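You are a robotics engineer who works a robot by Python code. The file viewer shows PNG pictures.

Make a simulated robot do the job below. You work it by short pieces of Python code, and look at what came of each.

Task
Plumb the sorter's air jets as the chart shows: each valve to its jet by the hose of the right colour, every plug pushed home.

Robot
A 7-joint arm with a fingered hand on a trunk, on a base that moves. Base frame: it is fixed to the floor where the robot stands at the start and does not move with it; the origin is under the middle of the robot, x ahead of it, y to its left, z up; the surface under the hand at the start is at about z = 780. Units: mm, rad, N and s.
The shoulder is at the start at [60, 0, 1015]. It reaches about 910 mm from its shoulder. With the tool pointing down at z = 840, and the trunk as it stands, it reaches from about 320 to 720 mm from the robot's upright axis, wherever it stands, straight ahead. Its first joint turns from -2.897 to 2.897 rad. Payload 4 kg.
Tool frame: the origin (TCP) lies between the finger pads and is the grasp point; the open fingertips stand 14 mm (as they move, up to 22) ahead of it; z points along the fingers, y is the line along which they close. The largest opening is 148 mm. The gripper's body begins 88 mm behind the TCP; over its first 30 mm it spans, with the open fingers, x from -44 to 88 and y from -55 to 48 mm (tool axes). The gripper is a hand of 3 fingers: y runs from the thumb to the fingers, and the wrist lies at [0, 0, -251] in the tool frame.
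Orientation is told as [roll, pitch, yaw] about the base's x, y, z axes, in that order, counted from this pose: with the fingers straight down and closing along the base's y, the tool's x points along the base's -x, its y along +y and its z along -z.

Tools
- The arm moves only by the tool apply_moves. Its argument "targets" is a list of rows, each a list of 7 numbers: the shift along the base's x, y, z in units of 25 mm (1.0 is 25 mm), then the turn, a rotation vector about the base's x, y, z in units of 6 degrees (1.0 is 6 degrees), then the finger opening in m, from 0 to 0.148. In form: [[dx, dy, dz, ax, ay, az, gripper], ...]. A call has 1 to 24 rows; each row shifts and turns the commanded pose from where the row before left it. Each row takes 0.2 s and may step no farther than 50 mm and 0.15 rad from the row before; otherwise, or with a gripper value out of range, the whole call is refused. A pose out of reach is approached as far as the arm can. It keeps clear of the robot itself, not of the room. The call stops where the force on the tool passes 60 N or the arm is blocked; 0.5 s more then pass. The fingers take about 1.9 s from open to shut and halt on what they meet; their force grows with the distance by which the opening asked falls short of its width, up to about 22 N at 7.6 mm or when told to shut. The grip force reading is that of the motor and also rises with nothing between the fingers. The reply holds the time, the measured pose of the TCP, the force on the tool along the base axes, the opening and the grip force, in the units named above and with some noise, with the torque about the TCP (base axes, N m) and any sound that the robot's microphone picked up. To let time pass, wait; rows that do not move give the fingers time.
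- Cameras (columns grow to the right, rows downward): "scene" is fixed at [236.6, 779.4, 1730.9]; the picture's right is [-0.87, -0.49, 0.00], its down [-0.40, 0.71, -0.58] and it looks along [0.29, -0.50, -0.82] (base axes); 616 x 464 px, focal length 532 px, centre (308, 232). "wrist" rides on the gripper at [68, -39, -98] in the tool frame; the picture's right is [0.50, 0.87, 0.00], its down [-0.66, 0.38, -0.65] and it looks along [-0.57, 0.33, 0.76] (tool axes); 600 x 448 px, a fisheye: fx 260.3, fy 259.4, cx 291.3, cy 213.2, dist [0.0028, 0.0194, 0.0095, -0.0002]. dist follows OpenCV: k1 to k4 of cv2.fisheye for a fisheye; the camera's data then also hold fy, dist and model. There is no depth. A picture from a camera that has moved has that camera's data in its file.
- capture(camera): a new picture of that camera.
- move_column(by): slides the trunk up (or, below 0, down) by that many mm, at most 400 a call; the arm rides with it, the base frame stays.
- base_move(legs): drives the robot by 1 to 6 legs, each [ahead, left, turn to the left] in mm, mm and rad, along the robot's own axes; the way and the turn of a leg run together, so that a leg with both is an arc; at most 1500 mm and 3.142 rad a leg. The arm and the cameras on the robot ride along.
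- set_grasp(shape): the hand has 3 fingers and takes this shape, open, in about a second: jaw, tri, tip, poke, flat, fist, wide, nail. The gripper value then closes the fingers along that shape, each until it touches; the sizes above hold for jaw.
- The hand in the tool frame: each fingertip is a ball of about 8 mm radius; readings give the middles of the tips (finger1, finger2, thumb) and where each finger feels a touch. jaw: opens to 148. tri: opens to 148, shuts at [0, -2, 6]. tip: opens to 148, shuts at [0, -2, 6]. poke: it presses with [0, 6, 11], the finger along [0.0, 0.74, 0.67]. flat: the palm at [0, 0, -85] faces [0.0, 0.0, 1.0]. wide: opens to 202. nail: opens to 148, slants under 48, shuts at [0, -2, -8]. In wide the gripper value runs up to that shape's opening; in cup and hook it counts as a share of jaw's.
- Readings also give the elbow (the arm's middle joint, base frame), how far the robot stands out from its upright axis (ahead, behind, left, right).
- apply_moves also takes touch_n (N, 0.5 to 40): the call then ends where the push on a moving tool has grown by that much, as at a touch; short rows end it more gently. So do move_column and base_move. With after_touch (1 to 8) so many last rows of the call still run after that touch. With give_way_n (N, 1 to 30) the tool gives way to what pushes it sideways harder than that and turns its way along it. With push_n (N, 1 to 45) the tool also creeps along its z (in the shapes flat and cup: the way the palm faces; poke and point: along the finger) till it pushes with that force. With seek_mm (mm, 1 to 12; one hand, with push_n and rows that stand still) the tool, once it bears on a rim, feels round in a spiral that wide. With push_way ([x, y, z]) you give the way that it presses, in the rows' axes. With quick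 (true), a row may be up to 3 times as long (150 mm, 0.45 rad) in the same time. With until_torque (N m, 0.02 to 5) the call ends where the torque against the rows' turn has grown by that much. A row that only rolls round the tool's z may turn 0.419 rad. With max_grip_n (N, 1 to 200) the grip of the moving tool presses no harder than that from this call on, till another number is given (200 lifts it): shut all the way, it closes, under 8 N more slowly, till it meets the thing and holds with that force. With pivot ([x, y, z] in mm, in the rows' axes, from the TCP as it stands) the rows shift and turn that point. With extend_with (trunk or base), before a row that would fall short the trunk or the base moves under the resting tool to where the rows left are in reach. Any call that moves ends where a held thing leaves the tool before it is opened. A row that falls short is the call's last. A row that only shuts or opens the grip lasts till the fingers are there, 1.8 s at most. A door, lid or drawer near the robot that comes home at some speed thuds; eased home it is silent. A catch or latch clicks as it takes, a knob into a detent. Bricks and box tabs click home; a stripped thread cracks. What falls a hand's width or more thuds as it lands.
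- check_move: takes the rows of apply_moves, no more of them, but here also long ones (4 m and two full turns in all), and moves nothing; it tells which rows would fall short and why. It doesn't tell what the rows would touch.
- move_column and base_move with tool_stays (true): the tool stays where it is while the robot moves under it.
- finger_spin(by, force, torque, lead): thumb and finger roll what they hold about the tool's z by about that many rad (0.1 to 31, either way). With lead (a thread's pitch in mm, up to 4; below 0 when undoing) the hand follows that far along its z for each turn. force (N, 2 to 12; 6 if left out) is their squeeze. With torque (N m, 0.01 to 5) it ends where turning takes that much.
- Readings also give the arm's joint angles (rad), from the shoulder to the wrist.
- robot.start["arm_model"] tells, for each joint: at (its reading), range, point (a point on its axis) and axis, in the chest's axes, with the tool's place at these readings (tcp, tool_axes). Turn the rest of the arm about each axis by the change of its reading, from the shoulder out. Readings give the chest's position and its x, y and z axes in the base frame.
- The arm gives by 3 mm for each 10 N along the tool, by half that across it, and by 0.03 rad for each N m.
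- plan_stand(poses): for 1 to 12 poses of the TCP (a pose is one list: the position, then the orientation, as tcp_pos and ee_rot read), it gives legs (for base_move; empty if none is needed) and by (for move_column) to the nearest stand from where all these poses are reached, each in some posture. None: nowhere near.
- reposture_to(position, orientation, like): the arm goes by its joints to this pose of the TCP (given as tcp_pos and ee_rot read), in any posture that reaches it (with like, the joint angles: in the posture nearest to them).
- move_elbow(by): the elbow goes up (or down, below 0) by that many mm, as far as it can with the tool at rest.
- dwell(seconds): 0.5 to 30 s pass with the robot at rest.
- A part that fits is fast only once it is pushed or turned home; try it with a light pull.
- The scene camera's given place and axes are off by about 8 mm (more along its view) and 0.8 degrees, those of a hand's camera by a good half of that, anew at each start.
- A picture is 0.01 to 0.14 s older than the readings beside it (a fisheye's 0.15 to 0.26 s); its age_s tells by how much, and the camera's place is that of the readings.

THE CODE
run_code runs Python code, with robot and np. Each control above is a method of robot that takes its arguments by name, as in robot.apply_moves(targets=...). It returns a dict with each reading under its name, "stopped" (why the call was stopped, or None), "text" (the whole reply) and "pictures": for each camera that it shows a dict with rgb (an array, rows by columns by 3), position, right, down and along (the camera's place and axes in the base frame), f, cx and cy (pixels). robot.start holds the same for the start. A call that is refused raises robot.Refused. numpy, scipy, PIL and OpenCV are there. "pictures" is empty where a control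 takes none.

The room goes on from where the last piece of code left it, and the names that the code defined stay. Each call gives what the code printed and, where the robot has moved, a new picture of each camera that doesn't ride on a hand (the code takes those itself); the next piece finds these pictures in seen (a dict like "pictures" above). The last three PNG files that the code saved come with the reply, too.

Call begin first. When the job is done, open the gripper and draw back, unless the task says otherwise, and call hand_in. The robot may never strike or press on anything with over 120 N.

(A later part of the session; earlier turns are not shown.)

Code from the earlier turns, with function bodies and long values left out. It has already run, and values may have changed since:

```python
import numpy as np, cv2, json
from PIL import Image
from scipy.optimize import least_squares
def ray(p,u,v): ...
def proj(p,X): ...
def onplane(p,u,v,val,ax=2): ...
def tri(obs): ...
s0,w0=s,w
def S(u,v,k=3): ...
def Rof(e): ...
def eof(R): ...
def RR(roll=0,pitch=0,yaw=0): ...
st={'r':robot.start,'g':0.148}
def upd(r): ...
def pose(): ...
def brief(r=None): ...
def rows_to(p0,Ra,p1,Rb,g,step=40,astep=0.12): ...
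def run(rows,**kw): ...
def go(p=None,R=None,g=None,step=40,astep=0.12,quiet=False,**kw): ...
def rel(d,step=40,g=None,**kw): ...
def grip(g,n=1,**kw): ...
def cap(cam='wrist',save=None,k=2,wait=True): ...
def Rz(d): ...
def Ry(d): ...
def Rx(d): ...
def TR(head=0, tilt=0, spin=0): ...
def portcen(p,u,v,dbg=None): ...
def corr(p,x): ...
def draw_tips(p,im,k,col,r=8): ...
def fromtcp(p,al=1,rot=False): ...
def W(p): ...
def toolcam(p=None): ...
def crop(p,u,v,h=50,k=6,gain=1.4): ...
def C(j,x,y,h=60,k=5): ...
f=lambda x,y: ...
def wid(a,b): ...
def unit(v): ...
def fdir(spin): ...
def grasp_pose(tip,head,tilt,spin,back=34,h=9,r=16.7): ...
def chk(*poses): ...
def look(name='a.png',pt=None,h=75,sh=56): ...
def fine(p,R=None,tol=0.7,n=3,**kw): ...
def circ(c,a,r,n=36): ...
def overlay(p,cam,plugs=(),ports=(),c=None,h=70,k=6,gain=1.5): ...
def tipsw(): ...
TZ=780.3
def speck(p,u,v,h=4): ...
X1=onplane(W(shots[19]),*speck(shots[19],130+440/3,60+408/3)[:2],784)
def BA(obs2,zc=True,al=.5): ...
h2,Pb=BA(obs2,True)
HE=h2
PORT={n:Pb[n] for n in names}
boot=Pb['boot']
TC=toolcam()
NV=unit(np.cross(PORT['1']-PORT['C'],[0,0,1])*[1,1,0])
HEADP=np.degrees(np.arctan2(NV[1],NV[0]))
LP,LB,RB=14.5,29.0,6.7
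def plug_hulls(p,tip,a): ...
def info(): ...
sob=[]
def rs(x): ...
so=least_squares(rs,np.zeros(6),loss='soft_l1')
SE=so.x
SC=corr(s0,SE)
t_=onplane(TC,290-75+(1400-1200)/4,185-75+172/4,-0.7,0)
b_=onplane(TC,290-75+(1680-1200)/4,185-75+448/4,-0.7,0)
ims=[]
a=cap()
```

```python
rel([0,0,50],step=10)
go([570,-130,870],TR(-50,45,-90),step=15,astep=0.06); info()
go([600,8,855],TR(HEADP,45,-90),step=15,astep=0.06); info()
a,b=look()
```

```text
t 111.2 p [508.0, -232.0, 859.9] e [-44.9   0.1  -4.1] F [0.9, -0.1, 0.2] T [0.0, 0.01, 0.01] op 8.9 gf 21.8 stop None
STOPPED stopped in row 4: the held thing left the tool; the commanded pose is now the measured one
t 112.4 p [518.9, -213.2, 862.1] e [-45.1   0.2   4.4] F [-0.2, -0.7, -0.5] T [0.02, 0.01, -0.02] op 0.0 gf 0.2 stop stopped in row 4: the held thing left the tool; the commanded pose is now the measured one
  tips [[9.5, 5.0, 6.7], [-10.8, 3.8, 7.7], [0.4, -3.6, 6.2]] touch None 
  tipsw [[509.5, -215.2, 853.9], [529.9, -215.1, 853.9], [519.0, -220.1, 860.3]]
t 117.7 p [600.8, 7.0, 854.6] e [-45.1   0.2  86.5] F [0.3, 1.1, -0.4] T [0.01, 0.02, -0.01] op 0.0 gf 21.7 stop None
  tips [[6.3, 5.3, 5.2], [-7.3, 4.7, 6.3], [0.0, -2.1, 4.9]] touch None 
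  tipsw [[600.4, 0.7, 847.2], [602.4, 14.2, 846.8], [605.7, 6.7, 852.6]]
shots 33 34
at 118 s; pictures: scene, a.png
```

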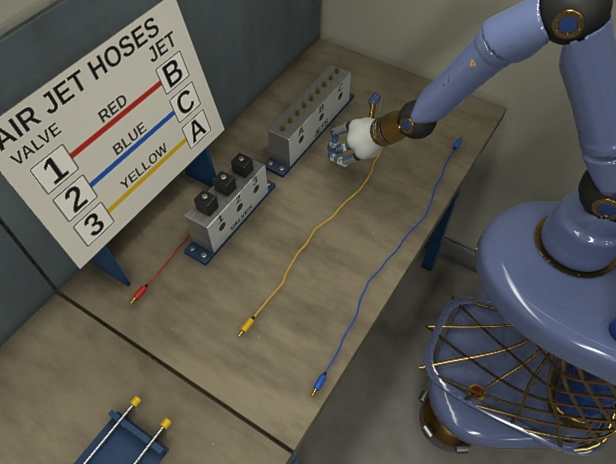

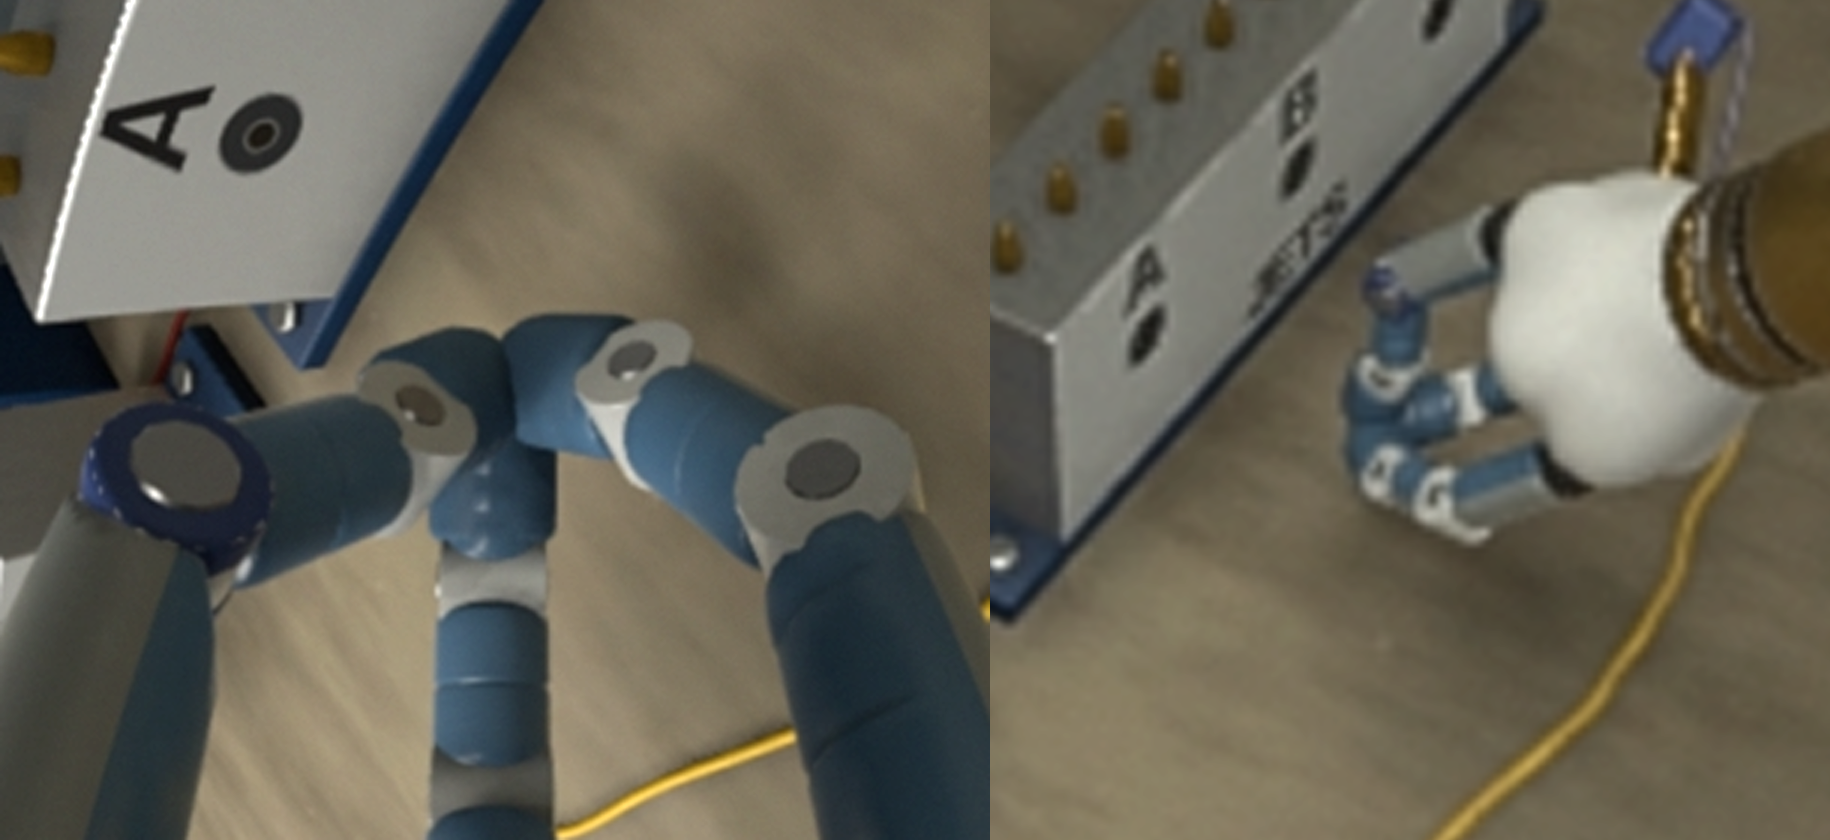

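```python
def ortho(p,c,half=60,k=4,z=None,cam=None):
    z=TZ+RB if z is None else z; cam=cam or (W(p) if p.get('model') else SC)
    g=(np.arange(2*half*k)-half*k+.5)/k
    X=np.stack([c[0]-g[:,None]+0*g[None,:],c[1]-g[None,:]+0*g[:,None],np.full((len(g),len(g)),z)],-1)
    uv=proj(cam,X).astype(np.float32)
    return cv2.remap(p['rgb'],uv[...,0],uv[...,1],cv2.INTER_CUBIC),X
def cmask(im,col):
    h=cv2.cvtColor(cv2.GaussianBlur(im,(0,0),1.2),cv2.COLOR_RGB2HSV).astype(int); H,Sa,V=h[...,0],h[...,1],h[...,2]
    if col=='y': return (H>=19)&(H<=32)&(Sa>165)&(V>55)
    if col=='b': return (H>=103)&(H<=122)&(Sa>150)&(V>35)
    if col=='r': return ((H<=7)|(H>=172))&(Sa>150)&(V>40)
def findplug(p,col,c,half=60,save=None):
    k=4; im,X=ortho(p,c,half,k); m=cmask(im,col).astype(np.uint8)
    mo=cv2.morphologyEx(m,cv2.MORPH_OPEN,cv2.getStructuringElement(cv2.MORPH_ELLIPSE,(35,35)))
    nl,lab,stt,cen=cv2.connectedComponentsWithStats(mo); j=1+np.argmax(stt[1:,4])
    P=X[lab==j]; cc=P.mean(0); a=np.linalg.svd((P-cc)[:,:2],full_matrices=False)[2][0]; a=np.r_[a,0]
    Q=X[m>0]-cc; s_=Q@a; near=np.linalg.norm(Q,axis=1)
    if ((s_>24)&(near<50)&(near>33)).sum()>((s_<-24)&(near<50)&(near>33)).sum(): a=-a
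    # silhouette refinement
    cam=W(p); L=np.cross([0,0,1],a)
    Q=X-cc; body=(m>0)&(np.abs(Q@a)<24)&(np.abs(Q@L)<14)
    body=cv2.morphologyEx(body.astype(np.uint8),cv2.MORPH_OPEN,cv2.getStructuringElement(cv2.MORPH_ELLIPSE,(9,9)))
    cs_,_=cv2.findContours(body,cv2.RETR_EXTERNAL,cv2.CHAIN_APPROX_NONE); ct=max(cs_,key=len)[::3,0,:]
    uv=proj(cam,X[ct[:,1],ct[:,0]])
    def mk(z):
        aa=np.array([np.cos(z[2]),np.sin(z[2]),0]); return np.array([z[0],z[1],TZ+RB])+aa*(LP+LB/2),aa
    def rs(z):
        H=plug_hulls(cam,*mk(z))[1].astype(float); A=H;B=np.roll(H,-1,0);D=B-A
        N=np.stack([D[:,1],-D[:,0]],1)/np.maximum(np.linalg.norm(D,axis=1),1e-6)[:,None]; N*=np.sign(((A-H.mean(0))*N).sum(1))[:,None]
        ok=np.linalg.norm(D,axis=1)>0.05
        return ((uv[:,None,:]-A[None,ok])*N[None,ok]).sum(2).max(1)-z[3]
    so=least_squares(rs,[cc[0],cc[1],np.arctan2(a[1],a[0]),0],loss='cauchy',f_scale=.5,diff_step=None,x_scale=[1,1,.05,1],jac=lambda z:np.stack([(rs(z+d)-rs(z-d))/(2*d.sum()) for d in np.diag([.1,.1,.005,.1])],1))
    t,aa=mk(so.x); hd=np.degrees(np.arctan2(aa[1],aa[0]))
    print('plug tip',t,'head %.1f'%hd,'edge off %.2f'%so.x[3])
    if save: Image.fromarray(np.hstack([overlay(p,cam,[(t,aa)],c=proj(cam,t-aa*28),h=60,k=4),cv2.resize(cv2.convertScaleAbs(im,alpha=1.5),(480,480))])).save(save)
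    return t,aa,hd
grip(0.06)
go([570,-130,890],TR(-50,20,-60),quiet=True); go([512,-240,850],TR(-90,0,0)); grip(0.1)
a=cap(save='b.png',k=1); tip,ax,head=findplug(a,'y',[512,-225],save='a.png')
```

```text
t 119.5 p [600.7, 7.1, 854.7] e [-45.1   0.2  86.5] F [0.2, 0.8, -0.1] T [-0.03, -0.03, -0.02] op 58.8 gf 0.0 stop None
  tips [[33.0, 19.1, 6.1], [-32.8, 19.0, 6.0], [-0.5, -37.7, 5.4]]
t 125.6 p [514.4, -241.8, 848.9] e [  0.1   0.1 -90.2] F [0.1, 0.2, 0.1] T [0.01, -0.01, 0.03] op 59.2 gf 0.0 stop None
t 126.6 p [514.5, -241.9, 849.0] e [  0.2  -0.1 -90. ] F [-0.5, 0.2, 0.4] T [0.0, 0.0, 0.03] op 99.9 gf 0.0 stop None
  tips [[50.3, 28.8, 6.2], [-49.7, 28.9, 6.1], [0.1, -57.5, 6.1]]
plug tip [ 509.9 -274.6  787. ] head -98.2 edge off 0.35
at 127 s; pictures: scene, b.png, a.png
```

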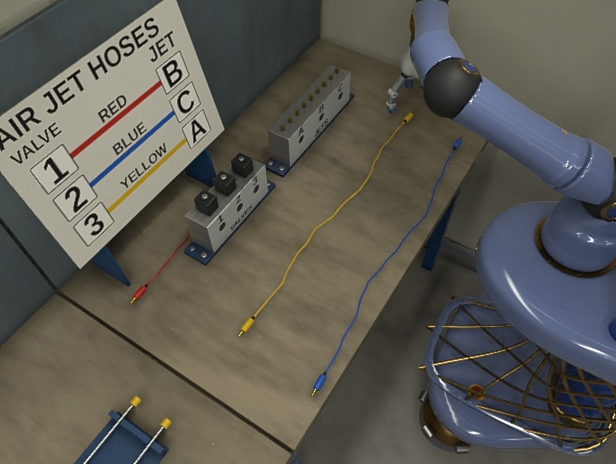

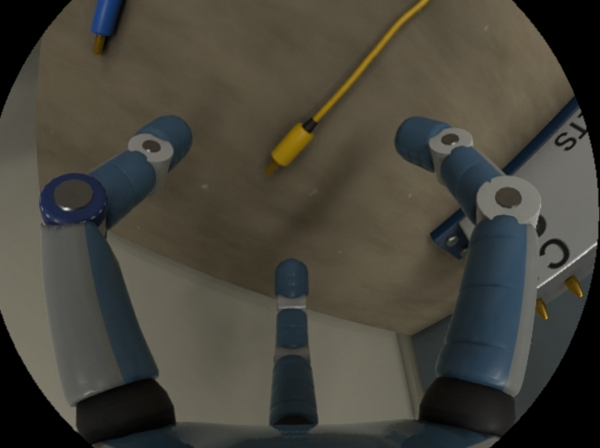

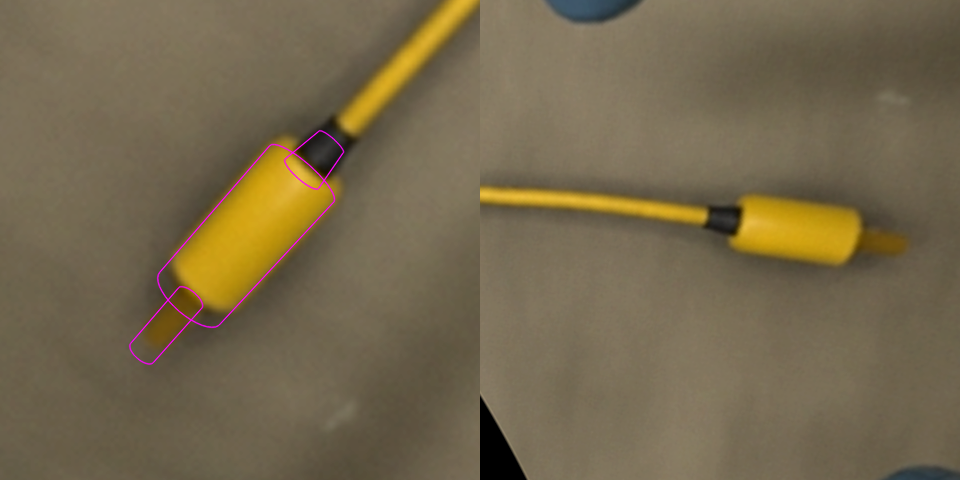

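```python
def findplug(p,col,c,half=60,save=None):
    k=4; im,X=ortho(p,c,half,k); m=cmask(im,col).astype(np.uint8)
    E=lambda n:cv2.getStructuringElement(cv2.MORPH_ELLIPSE,(n,n))
    mo=cv2.morphologyEx(m,cv2.MORPH_OPEN,E(37))
    nl,lab,stt,cen=cv2.connectedComponentsWithStats(mo); j=1+np.argmax(stt[1:,4])
    P=X[lab==j]; cc=P.mean(0); a=np.linalg.svd((P-cc)[:,:2],full_matrices=False)[2][0]; a=np.r_[a,0]
    Q=X[m>0]-cc; s_=Q@a; near=np.linalg.norm(Q,axis=1)
    if ((s_>24)&(near<55)&(near>35)).sum()>((s_<-24)&(near<55)&(near>35)).sum(): a=-a
    cam=W(p)
    body=(cv2.dilate((lab==j).astype(np.uint8),E(7))>0)&(m>0)
    cs_,_=cv2.findContours(body.astype(np.uint8),cv2.RETR_EXTERNAL,cv2.CHAIN_APPROX_NONE); ct=max(cs_,key=len)[::2,0,:]
    uv=proj(cam,X[ct[:,1],ct[:,0]])
    def mk(z):
        aa=np.array([np.cos(z[2]),np.sin(z[2]),0]); return np.array([z[0],z[1],TZ+RB])+aa*(LP+LB/2),aa
    def rs(z):
        H=plug_hulls(cam,*mk(z))[1].astype(float); A=H;B=np.roll(H,-1,0);D=B-A
        N=np.stack([D[:,1],-D[:,0]],1)/np.maximum(np.linalg.norm(D,axis=1),1e-6)[:,None]; N*=np.sign(((A-H.mean(0))*N).sum(1))[:,None]
        ok=np.linalg.norm(D,axis=1)>0.05
        return ((uv[:,None,:]-A[None,ok])*N[None,ok]).sum(2).max(1)-z[3]
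    so=least_squares(rs,[cc[0],cc[1],np.arctan2(a[1],a[0]),0],loss='soft_l1',f_scale=1,x_scale=[1,1,.05,1],jac=lambda z:np.stack([(rs(z+d)-rs(z-d))/(2*d.sum()) for d in np.diag([.1,.1,.005,.1])],1))
    t,aa=mk(so.x); hd=np.degrees(np.arctan2(aa[1],aa[0]))
    print('plug tip',t,'head %.1f'%hd,'edge off %.2f'%so.x[3])
    if save: Image.fromarray(np.hstack([overlay(p,cam,[(t,aa)],c=proj(cam,t-aa*28),h=60,k=4),cv2.resize(cv2.convertScaleAbs(im,alpha=1.5),(480,480))])).save(save)
    return t,aa,hd
tip,ax,head=findplug(a,'y',[512,-235],save='b.png')
def gpose(tip,head,tilt,spin,back=34,h=9,r=15):
    R=TR(head,tilt,spin); ax=Rz(head)@[1,0,0]
    m=-r/2*fdir(spin)+[0,0,6]
    P=np.array(tip,float)-back*ax; P[2]=TZ+h
    return P-R@m,R
P,R=gpose(tip,head,40,-90,back=36)
grip(0.034); go([512,-240,880],TR(-90,10,-50),quiet=True); go(P+[0,0,60],R,quiet=True); go(P+[0,0,20],R,step=15)
a=cap(); i1=overlay(a,W(a),[(tip,ax)],c=proj(W(a),tip-ax*28),h=70); print(P)
Image.fromarray(i1).save('a.png')
```

```text
plug tip [ 510.2 -273.6  787. ] head -98.0 edge off -0.07
t 128.8 p [514.5, -241.9, 849.0] e [  0.2  -0.1 -90. ] F [0.1, 0.2, -0.2] T [-0.04, 0.0, 0.01] op 34.4 gf 0.1 stop None
  tips [[19.2, 11.5, 5.2], [-20.4, 11.3, 4.8], [-0.1, -24.0, 4.2]]
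t 133.9 p [513.7, -238.6, 815.9] e [-39.8   0.3  -8.1] F [0.3, -0.1, -0.1] T [-0.06, 0.0, -0.02] op 35.3 gf 0.0 stop None
[ 515.  -239.8  798.7]
at 134 s; pictures: scene, b.png, a.png
```

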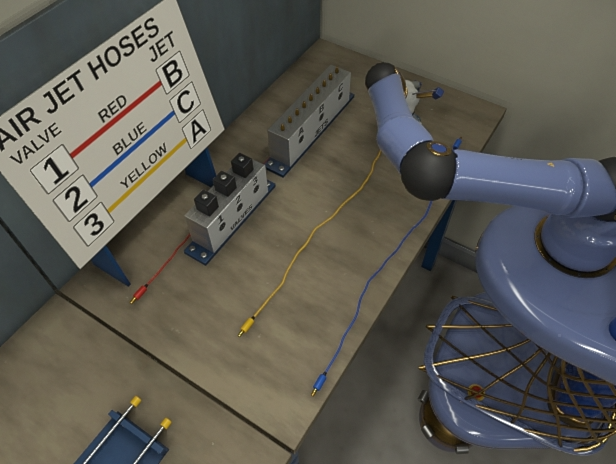

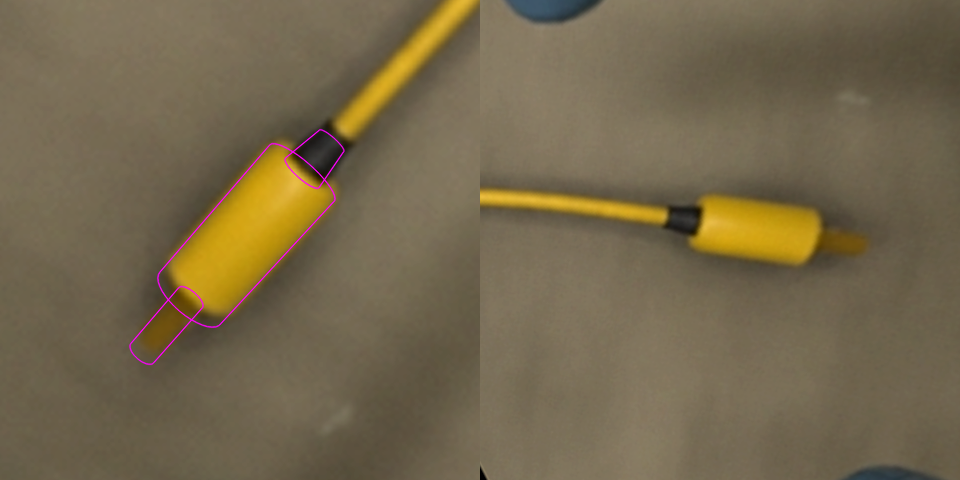

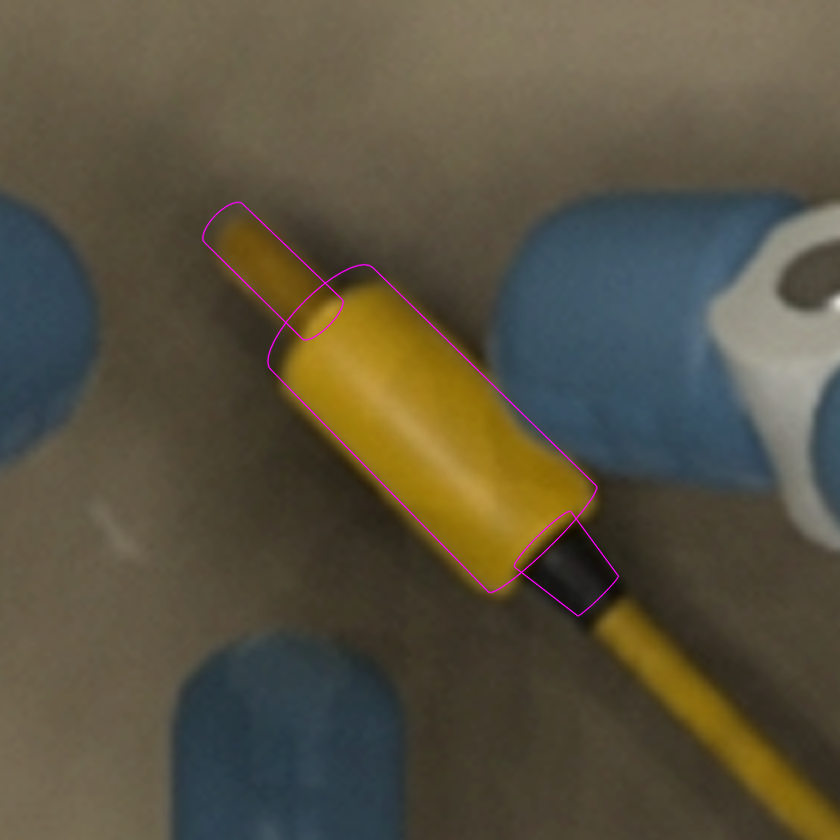

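```python
def snap(): 
    a=cap(); return crop(a,290,185,h=75,k=3,gain=1.6)
def sheet(ims,n=4,name='a.png'):
    ims=list(ims)+[ims[0]*0]*(-len(ims)%n)
    Image.fromarray(np.vstack([np.hstack(ims[i:i+n]) for i in range(0,len(ims),n)])).save(name)
ims=[]
grip(0.026); go(P+[0,0,6],R,step=4); rel([0,0,-12],step=1.5,touch_n=2.5); info()
grip(0.017,n=2); grip(0.017,n=3,push_n=4,push_way=[0,0,-1]); info(); ims.append(snap())
grip(0.0,n=1,max_grip_n=3); grip(0.0,n=3); info(); ims.append(snap())
rel([0,0,5],step=2.5); info(); ims.append(snap())
rel([0,0,6],step=2.5); info(); ims.append(snap())
sheet(ims)
```

```text
t 135.5 p [513.8, -238.6, 815.5] e [-39.8   0.3  -8. ] F [0.0, 0.3, -0.6] T [0.0, -0.02, -0.01] op 25.0 gf 0.0 stop None
  tips [[16.1, 9.9, 4.5], [-17.2, 10.1, 5.5], [-0.5, -20.1, 6.3]]
t 136.5 p [516.1, -241.3, 804.6] e [-40.2   0.   -7.9] F [0.1, 0.1, -0.5] T [0.04, 0.03, 0.0] op 25.7 gf 0.1 stop None
STOPPED stopped in row 7: the force on the tool changed by as much as was asked; the commanded pose now lies on the row's line, as far along as the tool got
t 138.3 p [515.6, -240.5, 801.3] e [-40.2   0.   -7.9] F [-0.8, 0.3, 0.8] T [-0.02, 0.02, 0.0] op 26.3 gf 0.0 stop stopped in row 7: the force on the tool changed by as much as was asked; the commanded pose now lies on the row's line, as far along as the tool got
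  tips [[18.3, 11.3, 5.7], [-18.0, 9.7, 6.2], [-0.3, -20.6, 6.2]] touch None 
  tipsw [[498.2, -233.1, 789.7], [533.9, -239.6, 790.3], [513.2, -260.1, 809.9]]
t 139.4 p [515.8, -239.8, 800.2] e [-40.2   0.   -7.9] F [-1.0, 0.4, -0.1] T [-0.04, 0.0, -0.01] op 18.3 gf 0.0 stop None
  tips [[13.4, 7.7, 5.0], [-14.5, 8.0, 4.6], [0.0, -16.2, 4.9]]
t 140.7 p [515.7, -240.7, 797.7] e [-40.2  -0.1  -7.9] F [0.9, 0.2, 3.6] T [-0.04, 0.05, 0.0] op 18.0 gf 0.1 stop None
  tips [[14.5, 6.9, 4.7], [-15.0, 7.5, 6.0], [0.4, -15.8, 6.3]]
  tips [[14.5, 6.9, 4.7], [-15.0, 7.5, 6.0], [0.4, -15.8, 6.3]] touch [[9.9, 9.0, 13.7], [-9.4, 9.9, 13.9], None] 
  tipsw [[501.7, -236.5, 789.6], [530.8, -240.9, 788.3], [513.1, -256.6, 803.1]]
t 142.6 p [515.5, -241.0, 797.2] e [-40.2   0.   -7.9] F [-0.7, -0.5, 1.6] T [0.0, 0.03, -0.02] op 12.0 gf 2.9 stop None
  tips [[12.4, 6.8, 5.7], [-14.6, 7.0, 4.9], [0.2, -10.8, 4.4]]
t 143.2 p [515.5, -240.9, 797.4] e [-40.2  -0.1  -7.9] F [0.1, 0.6, 2.5] T [-0.04, -0.01, 0.0] op 11.2 gf 3.0 stop None
  tips [[12.4, 6.8, 5.7], [-14.6, 7.0, 4.9], [-0.3, -10.2, 4.6]]
  tips [[12.4, 6.8, 5.7], [-14.6, 7.0, 4.9], [-0.3, -10.2, 4.6]] touch [[5.7, 6.7, 5.2], [-8.6, 8.2, 7.3], [-0.8, -6.5, 10.0]] 
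  tipsw [[503.4, -237.7, 788.6], [530.3, -240.8, 789.2], [514.3, -251.6, 800.5]]
t 144.3 p [515.2, -242.1, 801.1] e [-40.2   0.   -7.9] F [0.0, 0.2, -0.2] T [-0.03, -0.02, -0.01] op 11.3 gf 3.0 stop None
  tips [[12.4, 6.8, 5.7], [-14.6, 7.0, 4.9], [-0.3, -10.2, 4.6]] touch [[6.1, 7.3, 5.9], [-8.1, 8.6, 6.0], [-1.8, -5.1, 10.0]] 
  tipsw [[503.1, -238.9, 792.4], [530.0, -241.9, 792.8], [514.0, -252.8, 804.2]]
t 145.8 p [515.2, -241.4, 807.7] e [-40.2   0.   -7.9] F [0.5, 0.2, 0.0] T [-0.02, -0.03, -0.02] op 12.1 gf 2.3 stop None
  tips [[11.9, 5.6, 5.5], [-14.6, 7.0, 4.9], [0.0, -8.8, 4.9]] touch [[6.5, 7.3, 5.2], [-8.3, 7.5, 6.4], [-0.7, -4.0, 10.4]] 
  tipsw [[503.5, -239.0, 799.9], [530.0, -241.2, 799.4], [513.8, -251.2, 809.6]]
at 146 s; pictures: scene, a.png
```

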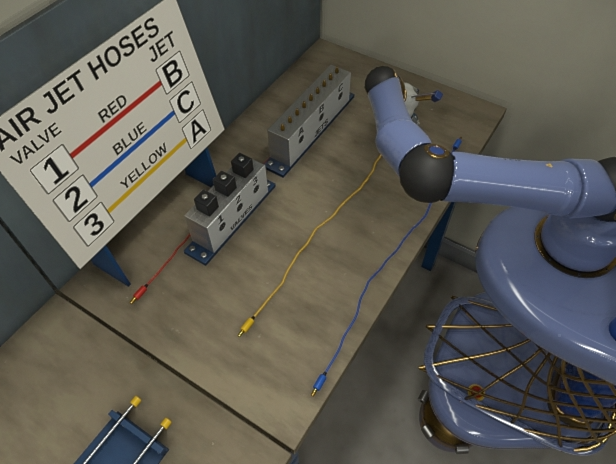

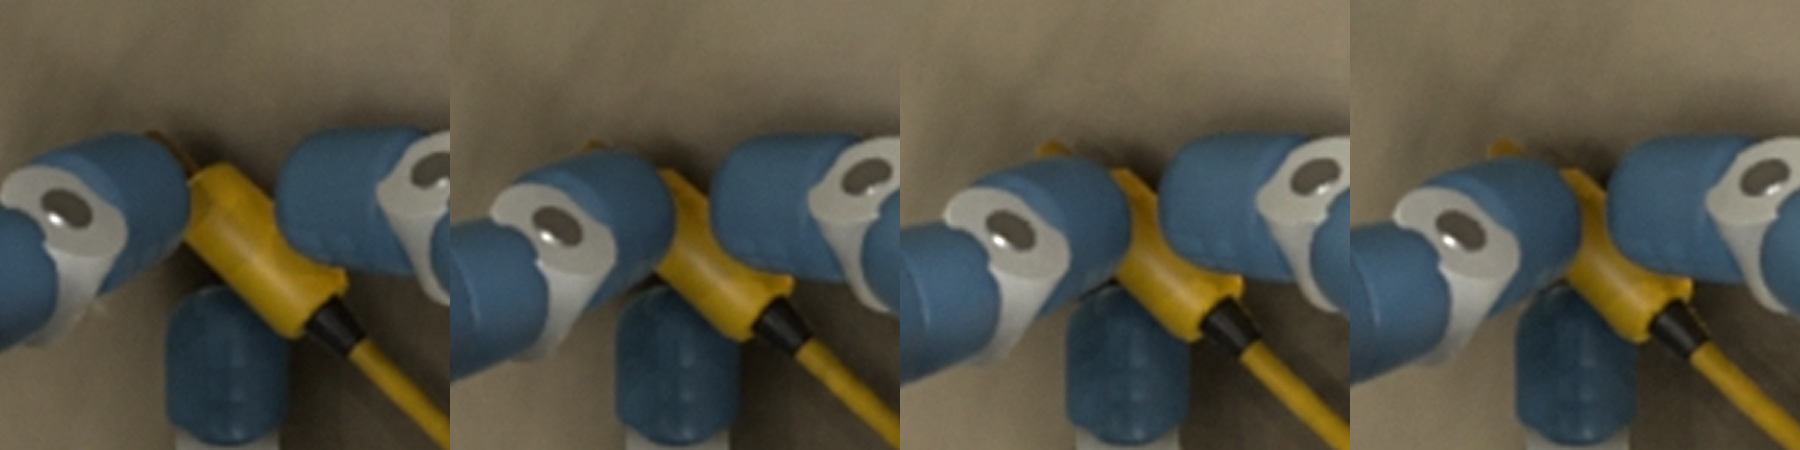

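```python
ims=[]
rel([0,0,8],step=2.5)
for f in [5,8,11,15]:
    grip(0.0,n=4,max_grip_n=f); ims.append(snap()); info()
sheet(ims)
```

```text
t 147.4 p [515.6, -240.7, 816.6] e [-40.2  -0.1  -7.9] F [0.1, -0.6, -0.5] T [0.02, 0.02, 0.02] op 12.1 gf 2.8 stop None
t 148.3 p [515.6, -240.7, 816.3] e [-40.2   0.   -7.9] F [0.2, 0.3, -1.1] T [-0.01, 0.04, 0.01] op 12.6 gf 4.7 stop None
  tips [[12.0, 5.2, 5.6], [-13.8, 6.6, 4.9], [-0.4, -8.5, 3.8]]
  tips [[12.0, 5.2, 5.6], [-13.8, 7.0, 5.3], [-0.4, -8.5, 3.8]] touch [[5.8, 7.1, 5.8], [-7.8, 7.2, 6.1], [-0.5, -2.8, 9.3]] 
  tipsw [[503.8, -238.7, 808.7], [529.5, -240.7, 807.7], [514.8, -249.6, 818.9]]
t 149.8 p [515.6, -240.7, 816.3] e [-40.2   0.   -7.9] F [-0.9, -0.1, 1.2] T [0.04, -0.02, 0.03] op 11.6 gf 8.1 stop None
  tips [[10.7, 4.9, 4.8], [-12.8, 6.6, 5.2], [0.7, -6.7, 2.7]]
  tips [[10.9, 4.2, 4.6], [-12.8, 6.6, 5.2], [0.7, -6.7, 2.7]] touch [[5.2, 6.3, 6.6], [-8.0, 5.9, 6.0], [-1.3, -1.6, 7.8]] 
  tipsw [[504.8, -239.0, 810.1], [528.5, -240.8, 808.1], [514.0, -247.4, 818.6]]
t 151.6 p [515.6, -240.7, 816.3] e [-40.2   0.   -7.9] F [0.3, 0.3, -0.2] T [-0.01, 0.01, 0.0] op 11.7 gf 11.4 stop None
  tips [[10.0, 3.6, 4.3], [-12.8, 6.6, 5.2], [0.4, -5.9, 3.5]]
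  tips [[9.7, 5.7, 4.1], [-12.0, 6.7, 5.7], [0.4, -5.9, 3.5]] touch [[4.9, 6.0, 5.3], [-7.8, 7.0, 5.2], [0.4, -1.3, 7.2]] 
  tipsw [[506.2, -237.8, 809.5], [527.7, -241.0, 807.6], [514.3, -247.4, 817.4]]
t 153.5 p [515.6, -240.8, 816.3] e [-40.2   0.   -7.9] F [-0.2, 0.4, -0.8] T [-0.03, 0.02, -0.03] op 10.0 gf 14.7 stop None
  tips [[9.7, 5.7, 4.1], [-12.0, 6.7, 5.7], [0.6, -5.2, 3.3]]
  tips [[9.7, 5.7, 4.1], [-12.0, 6.7, 5.7], [-0.3, -5.2, 2.8]] touch [[4.8, 6.1, 4.8], [-7.6, 6.6, 4.7], [-0.8, -1.7, 6.6]] 
  tipsw [[506.2, -237.8, 809.5], [527.7, -241.0, 807.6], [515.1, -246.6, 817.5]]
at 154 s; pictures: scene, a.png
```

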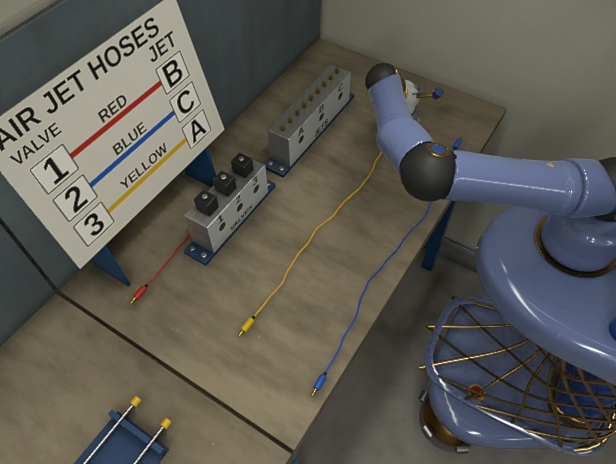

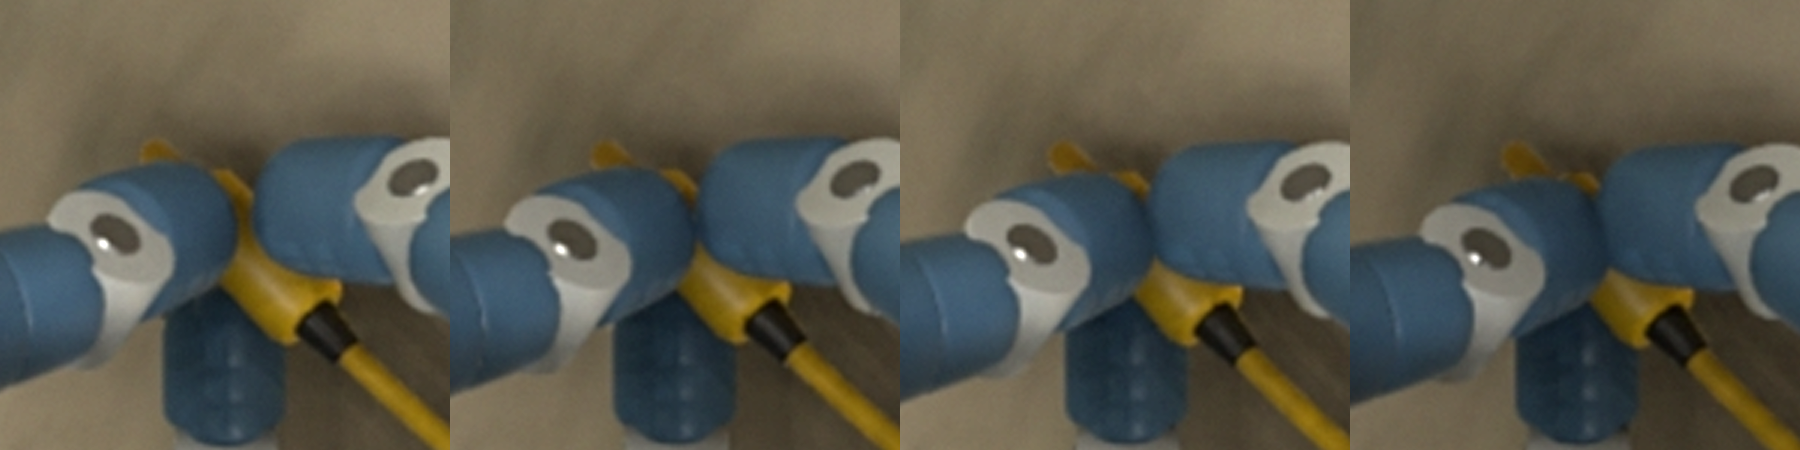

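```python
def carry(wps,step=10,astep=0.05):
    for p,R in wps:
        r=go(p,R,step=step,astep=astep); print('   ',r['fingertips'],r.get('touch'),r['elbow'])
        if r['stopped'] or not r.get('touch'): return False
    return True
ims=[]
for wp in [([530,-200,828],TR(-75,43,-90)),([560,-120,830],TR(-45,46,-90)),([590,-40,835],TR(-15,50,-90)),([610,8,848],TR(HEADP,55,-90))]:
    ok=carry([wp]); ims.append(snap())
    if not ok: break
sheet(ims,name='b.png'); a,b=look()
```

```text
t 156.3 p [530.8, -201.9, 827.4] e [-43.1  -0.3  14.6] F [-0.5, -0.1, 0.0] T [-0.01, -0.02, 0.03] op 10.7 gf 15.1 stop None
    [[9.7, 5.7, 4.1], [-12.3, 6.5, 4.9], [0.7, -5.9, 3.2]] [[4.8, 6.3, 4.7], [-7.2, 6.6, 5.7], [-0.4, -0.2, 6.0]] [304.2, 206.3, 1129.4]
t 159.4 p [559.3, -119.7, 829.4] e [-45.7   0.   45.6] F [-0.5, -1.2, -0.2] T [0.0, -0.01, 0.01] op 10.8 gf 14.3 stop None
    [[10.0, 4.1, 4.2], [-11.2, 6.7, 4.3], [0.7, -5.9, 3.2]] [[4.7, 5.5, 6.1], [-6.6, 7.5, 7.4], [0.7, 0.2, 6.1]] [262.6, 141.0, 1250.0]
t 162.6 p [590.1, -37.4, 835.9] e [-50.4   0.2  74.9] F [-1.0, 0.0, -0.8] T [-0.01, -0.04, -0.01] op 10.7 gf 15.2 stop None
    [[10.0, 4.1, 4.2], [-11.2, 6.7, 4.3], [0.7, -5.9, 3.2]] [[4.0, 6.4, 7.2], [-7.5, 7.9, 7.5], [2.1, -0.1, 5.9]] [260.3, 47.3, 1284.4]
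t 164.6 p [610.0, 6.5, 847.9] e [-54.9   0.2  86.7] F [-0.1, 0.0, 0.2] T [0.0, -0.01, 0.01] op 10.7 gf 15.5 stop None
    [[10.0, 4.1, 4.2], [-11.2, 6.7, 4.3], [0.7, -5.9, 3.2]] [[5.5, 6.1, 6.9], [-7.4, 8.4, 7.3], [1.8, 0.3, 6.1]] [267.6, -31.4, 1281.5]
shots 49 50
at 166 s; pictures: scene, b.png, a.png
```

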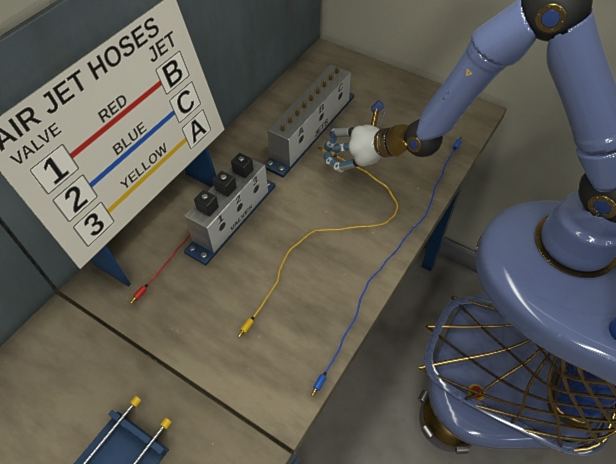

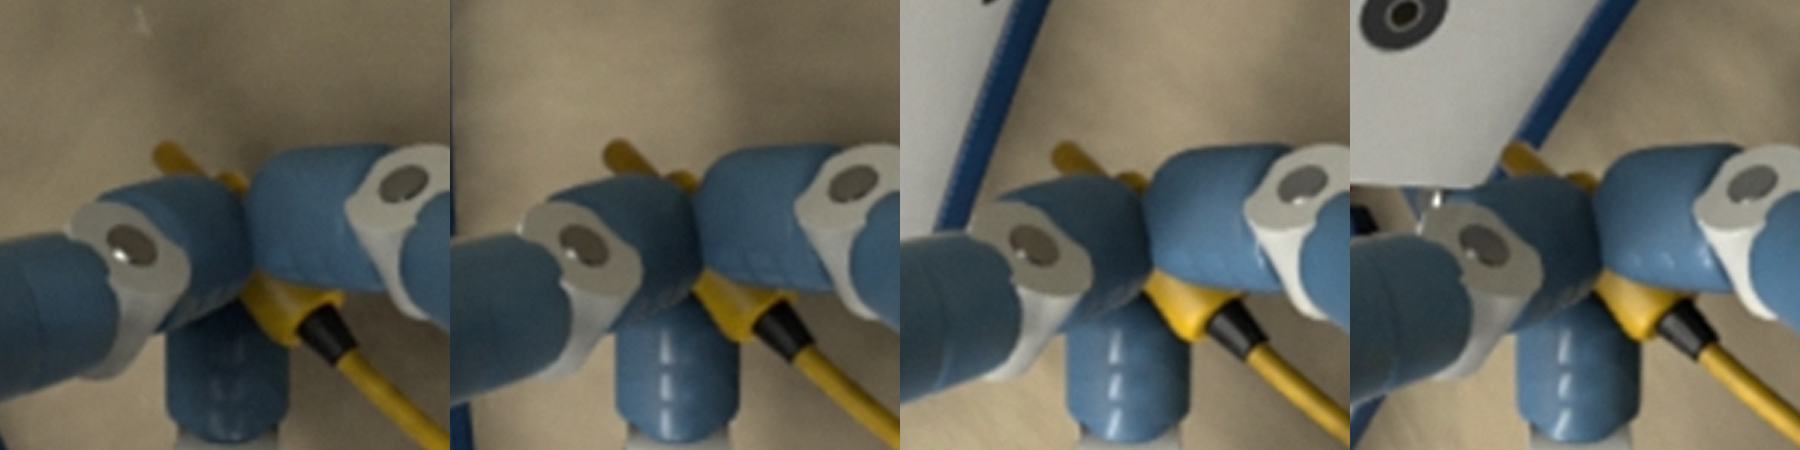

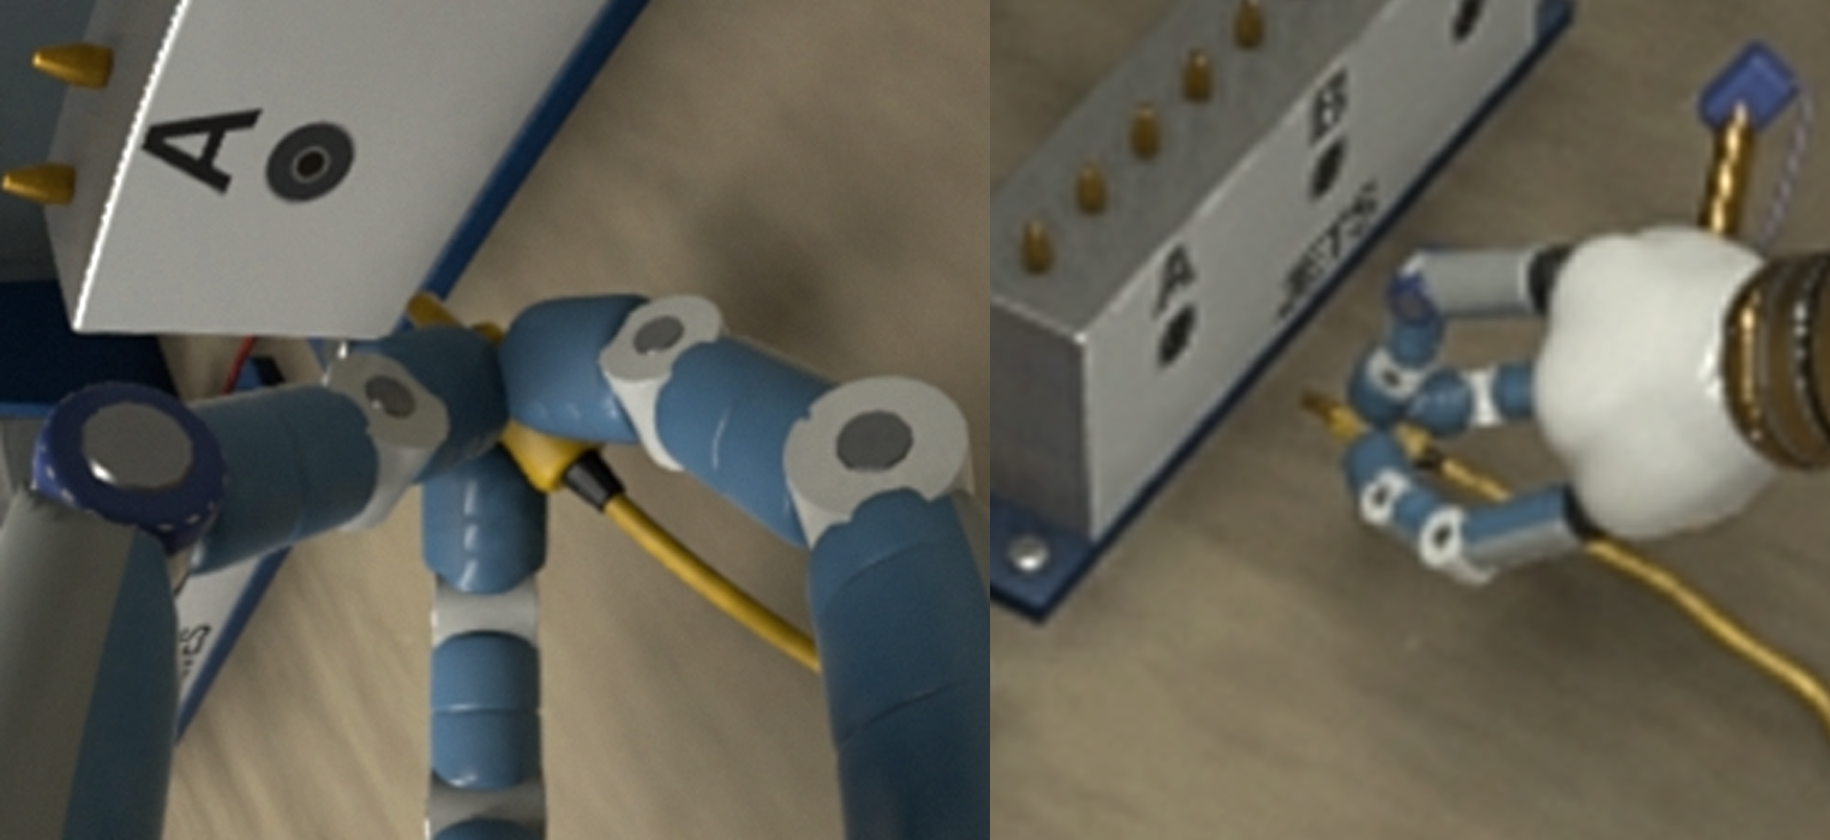

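```python
PV={}
def capavg(cam,n=4):
    p=cap(cam,wait=False); ims=[p['rgb'].astype(np.float32)]
    for _ in range(n-1): ims.append(robot.capture(camera=cam)['pictures'][cam]['rgb'].astype(np.float32))
    p['rgb']=np.clip(np.mean(ims,0)+.5,0,255).astype(np.uint8); return p
def pair(held=None,port=None,name='a.png',hw=56,hs=28,cw=(283,170),new=True,gain=1.6):
    if new:
        upd(robot.dwell(seconds=0.5)); PV['a']=capavg('wrist',3); PV['b']=capavg('scene',4)
    a,b=PV['a'],PV['b']; p,R=a['tcp'],a['R']
    kw=896//(2*hw); ks=896//(2*hs); cs_=np.round(proj(SC,p+R@[0,0,15]))
    pl=[] if held is None else [(p+R@held[0],R@held[1])]; po=[] if port is None else [(PORT[port],NV)]
    camw=corr(fromtcp(a,1,True),HE)
    Image.fromarray(np.hstack([overlay(a,camw,pl,po,c=np.array(cw),h=hw,k=kw,gain=gain),overlay(b,SC,pl,po,c=cs_,h=hs,k=ks,gain=1.4)])).save(name)
    PV.update(camw=camw,ow=np.array(cw)-hw,kw=kw,os=cs_-hs,ks=ks,W=2*hw*kw)
def pw(x,y): return (PV['camw'],*(PV['ow']+np.array([x,y])/PV['kw']))
def ps(x,y): return (SC,*(PV['os']+np.array([x-PV['W'],y])/PV['ks']))
def totool(X): return PV['a']['R'].T@(X-PV['a']['tcp'])
pair()
```

```text
at 166 s; pictures: scene, a.png
```

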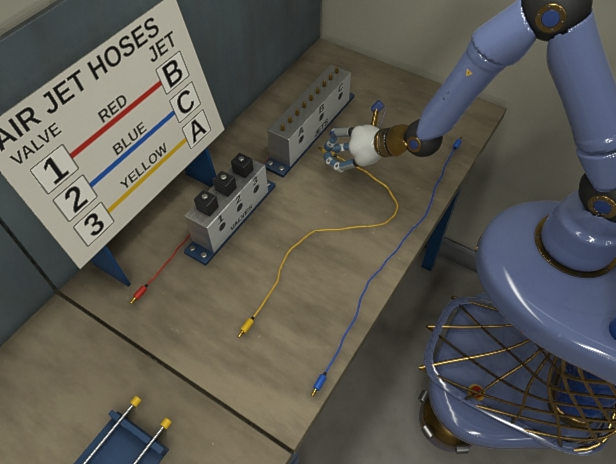

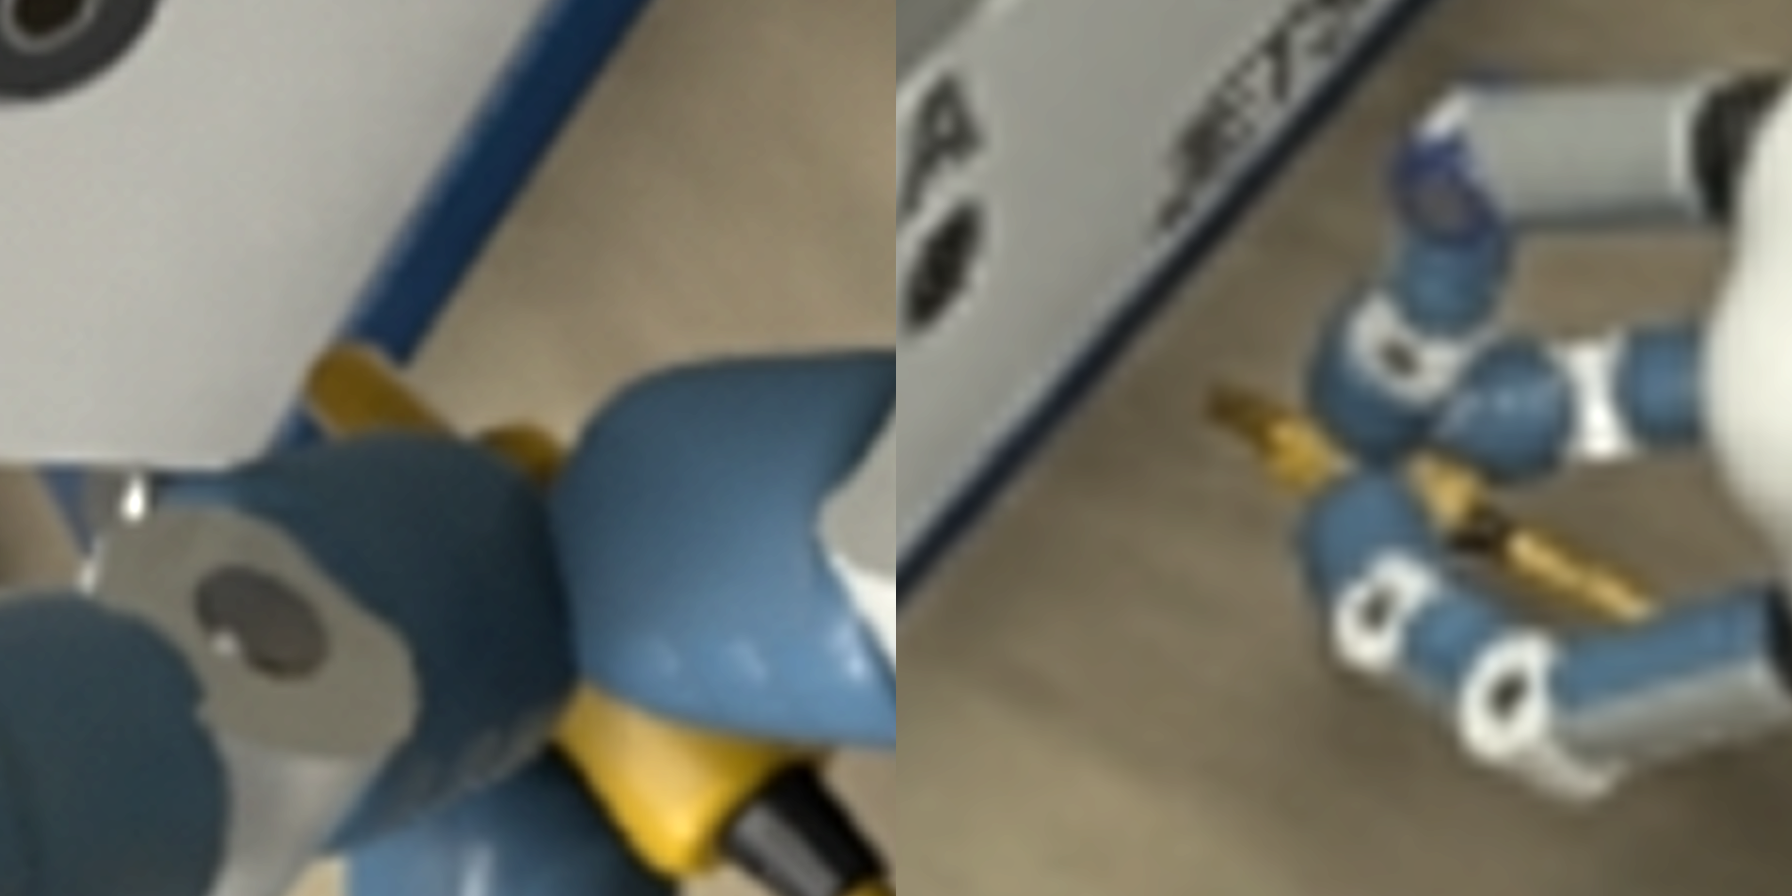

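```python
def heldfrom(tw,ts,bw,bs):
    T,e1=tri([pw(*tw),ps(*ts)]); B,e2=tri([pw(*bw),ps(*bs)]); a=unit(T-B)
    print('tip',T,e1,'boot',B,e2,'len',np.linalg.norm(T-B)); t=totool(T); al=PV['a']['R'].T@a
    print('tool tip',t,'boot',totool(B),'axis',al.round(3).tolist(),'head %.1f elev %.1f'%(np.degrees(np.arctan2(a[1],a[0])),np.degrees(np.arcsin(a[2]))))
    return t,al
held=heldfrom((326,366),(1212,392),(862,892),(1506,544))
pair(held,'A',new=False,cw=(285,175),hw=64)
```

```text
tip [642.4   6.9 842.1] [array([-0.1, -0.1]), array([ 0., -0.])] boot [594.3   5.8 833.7] [array([-0.8, -0.6]), array([0.2, 0.1])] len 48.8903539787962
tool tip [ -2.2 -13.9  29.7] boot [ 1.5 20.6 -4.8] axis [-0.077, -0.705, 0.705] head 1.3 elev 10.0
at 166 s; pictures: a.png
```

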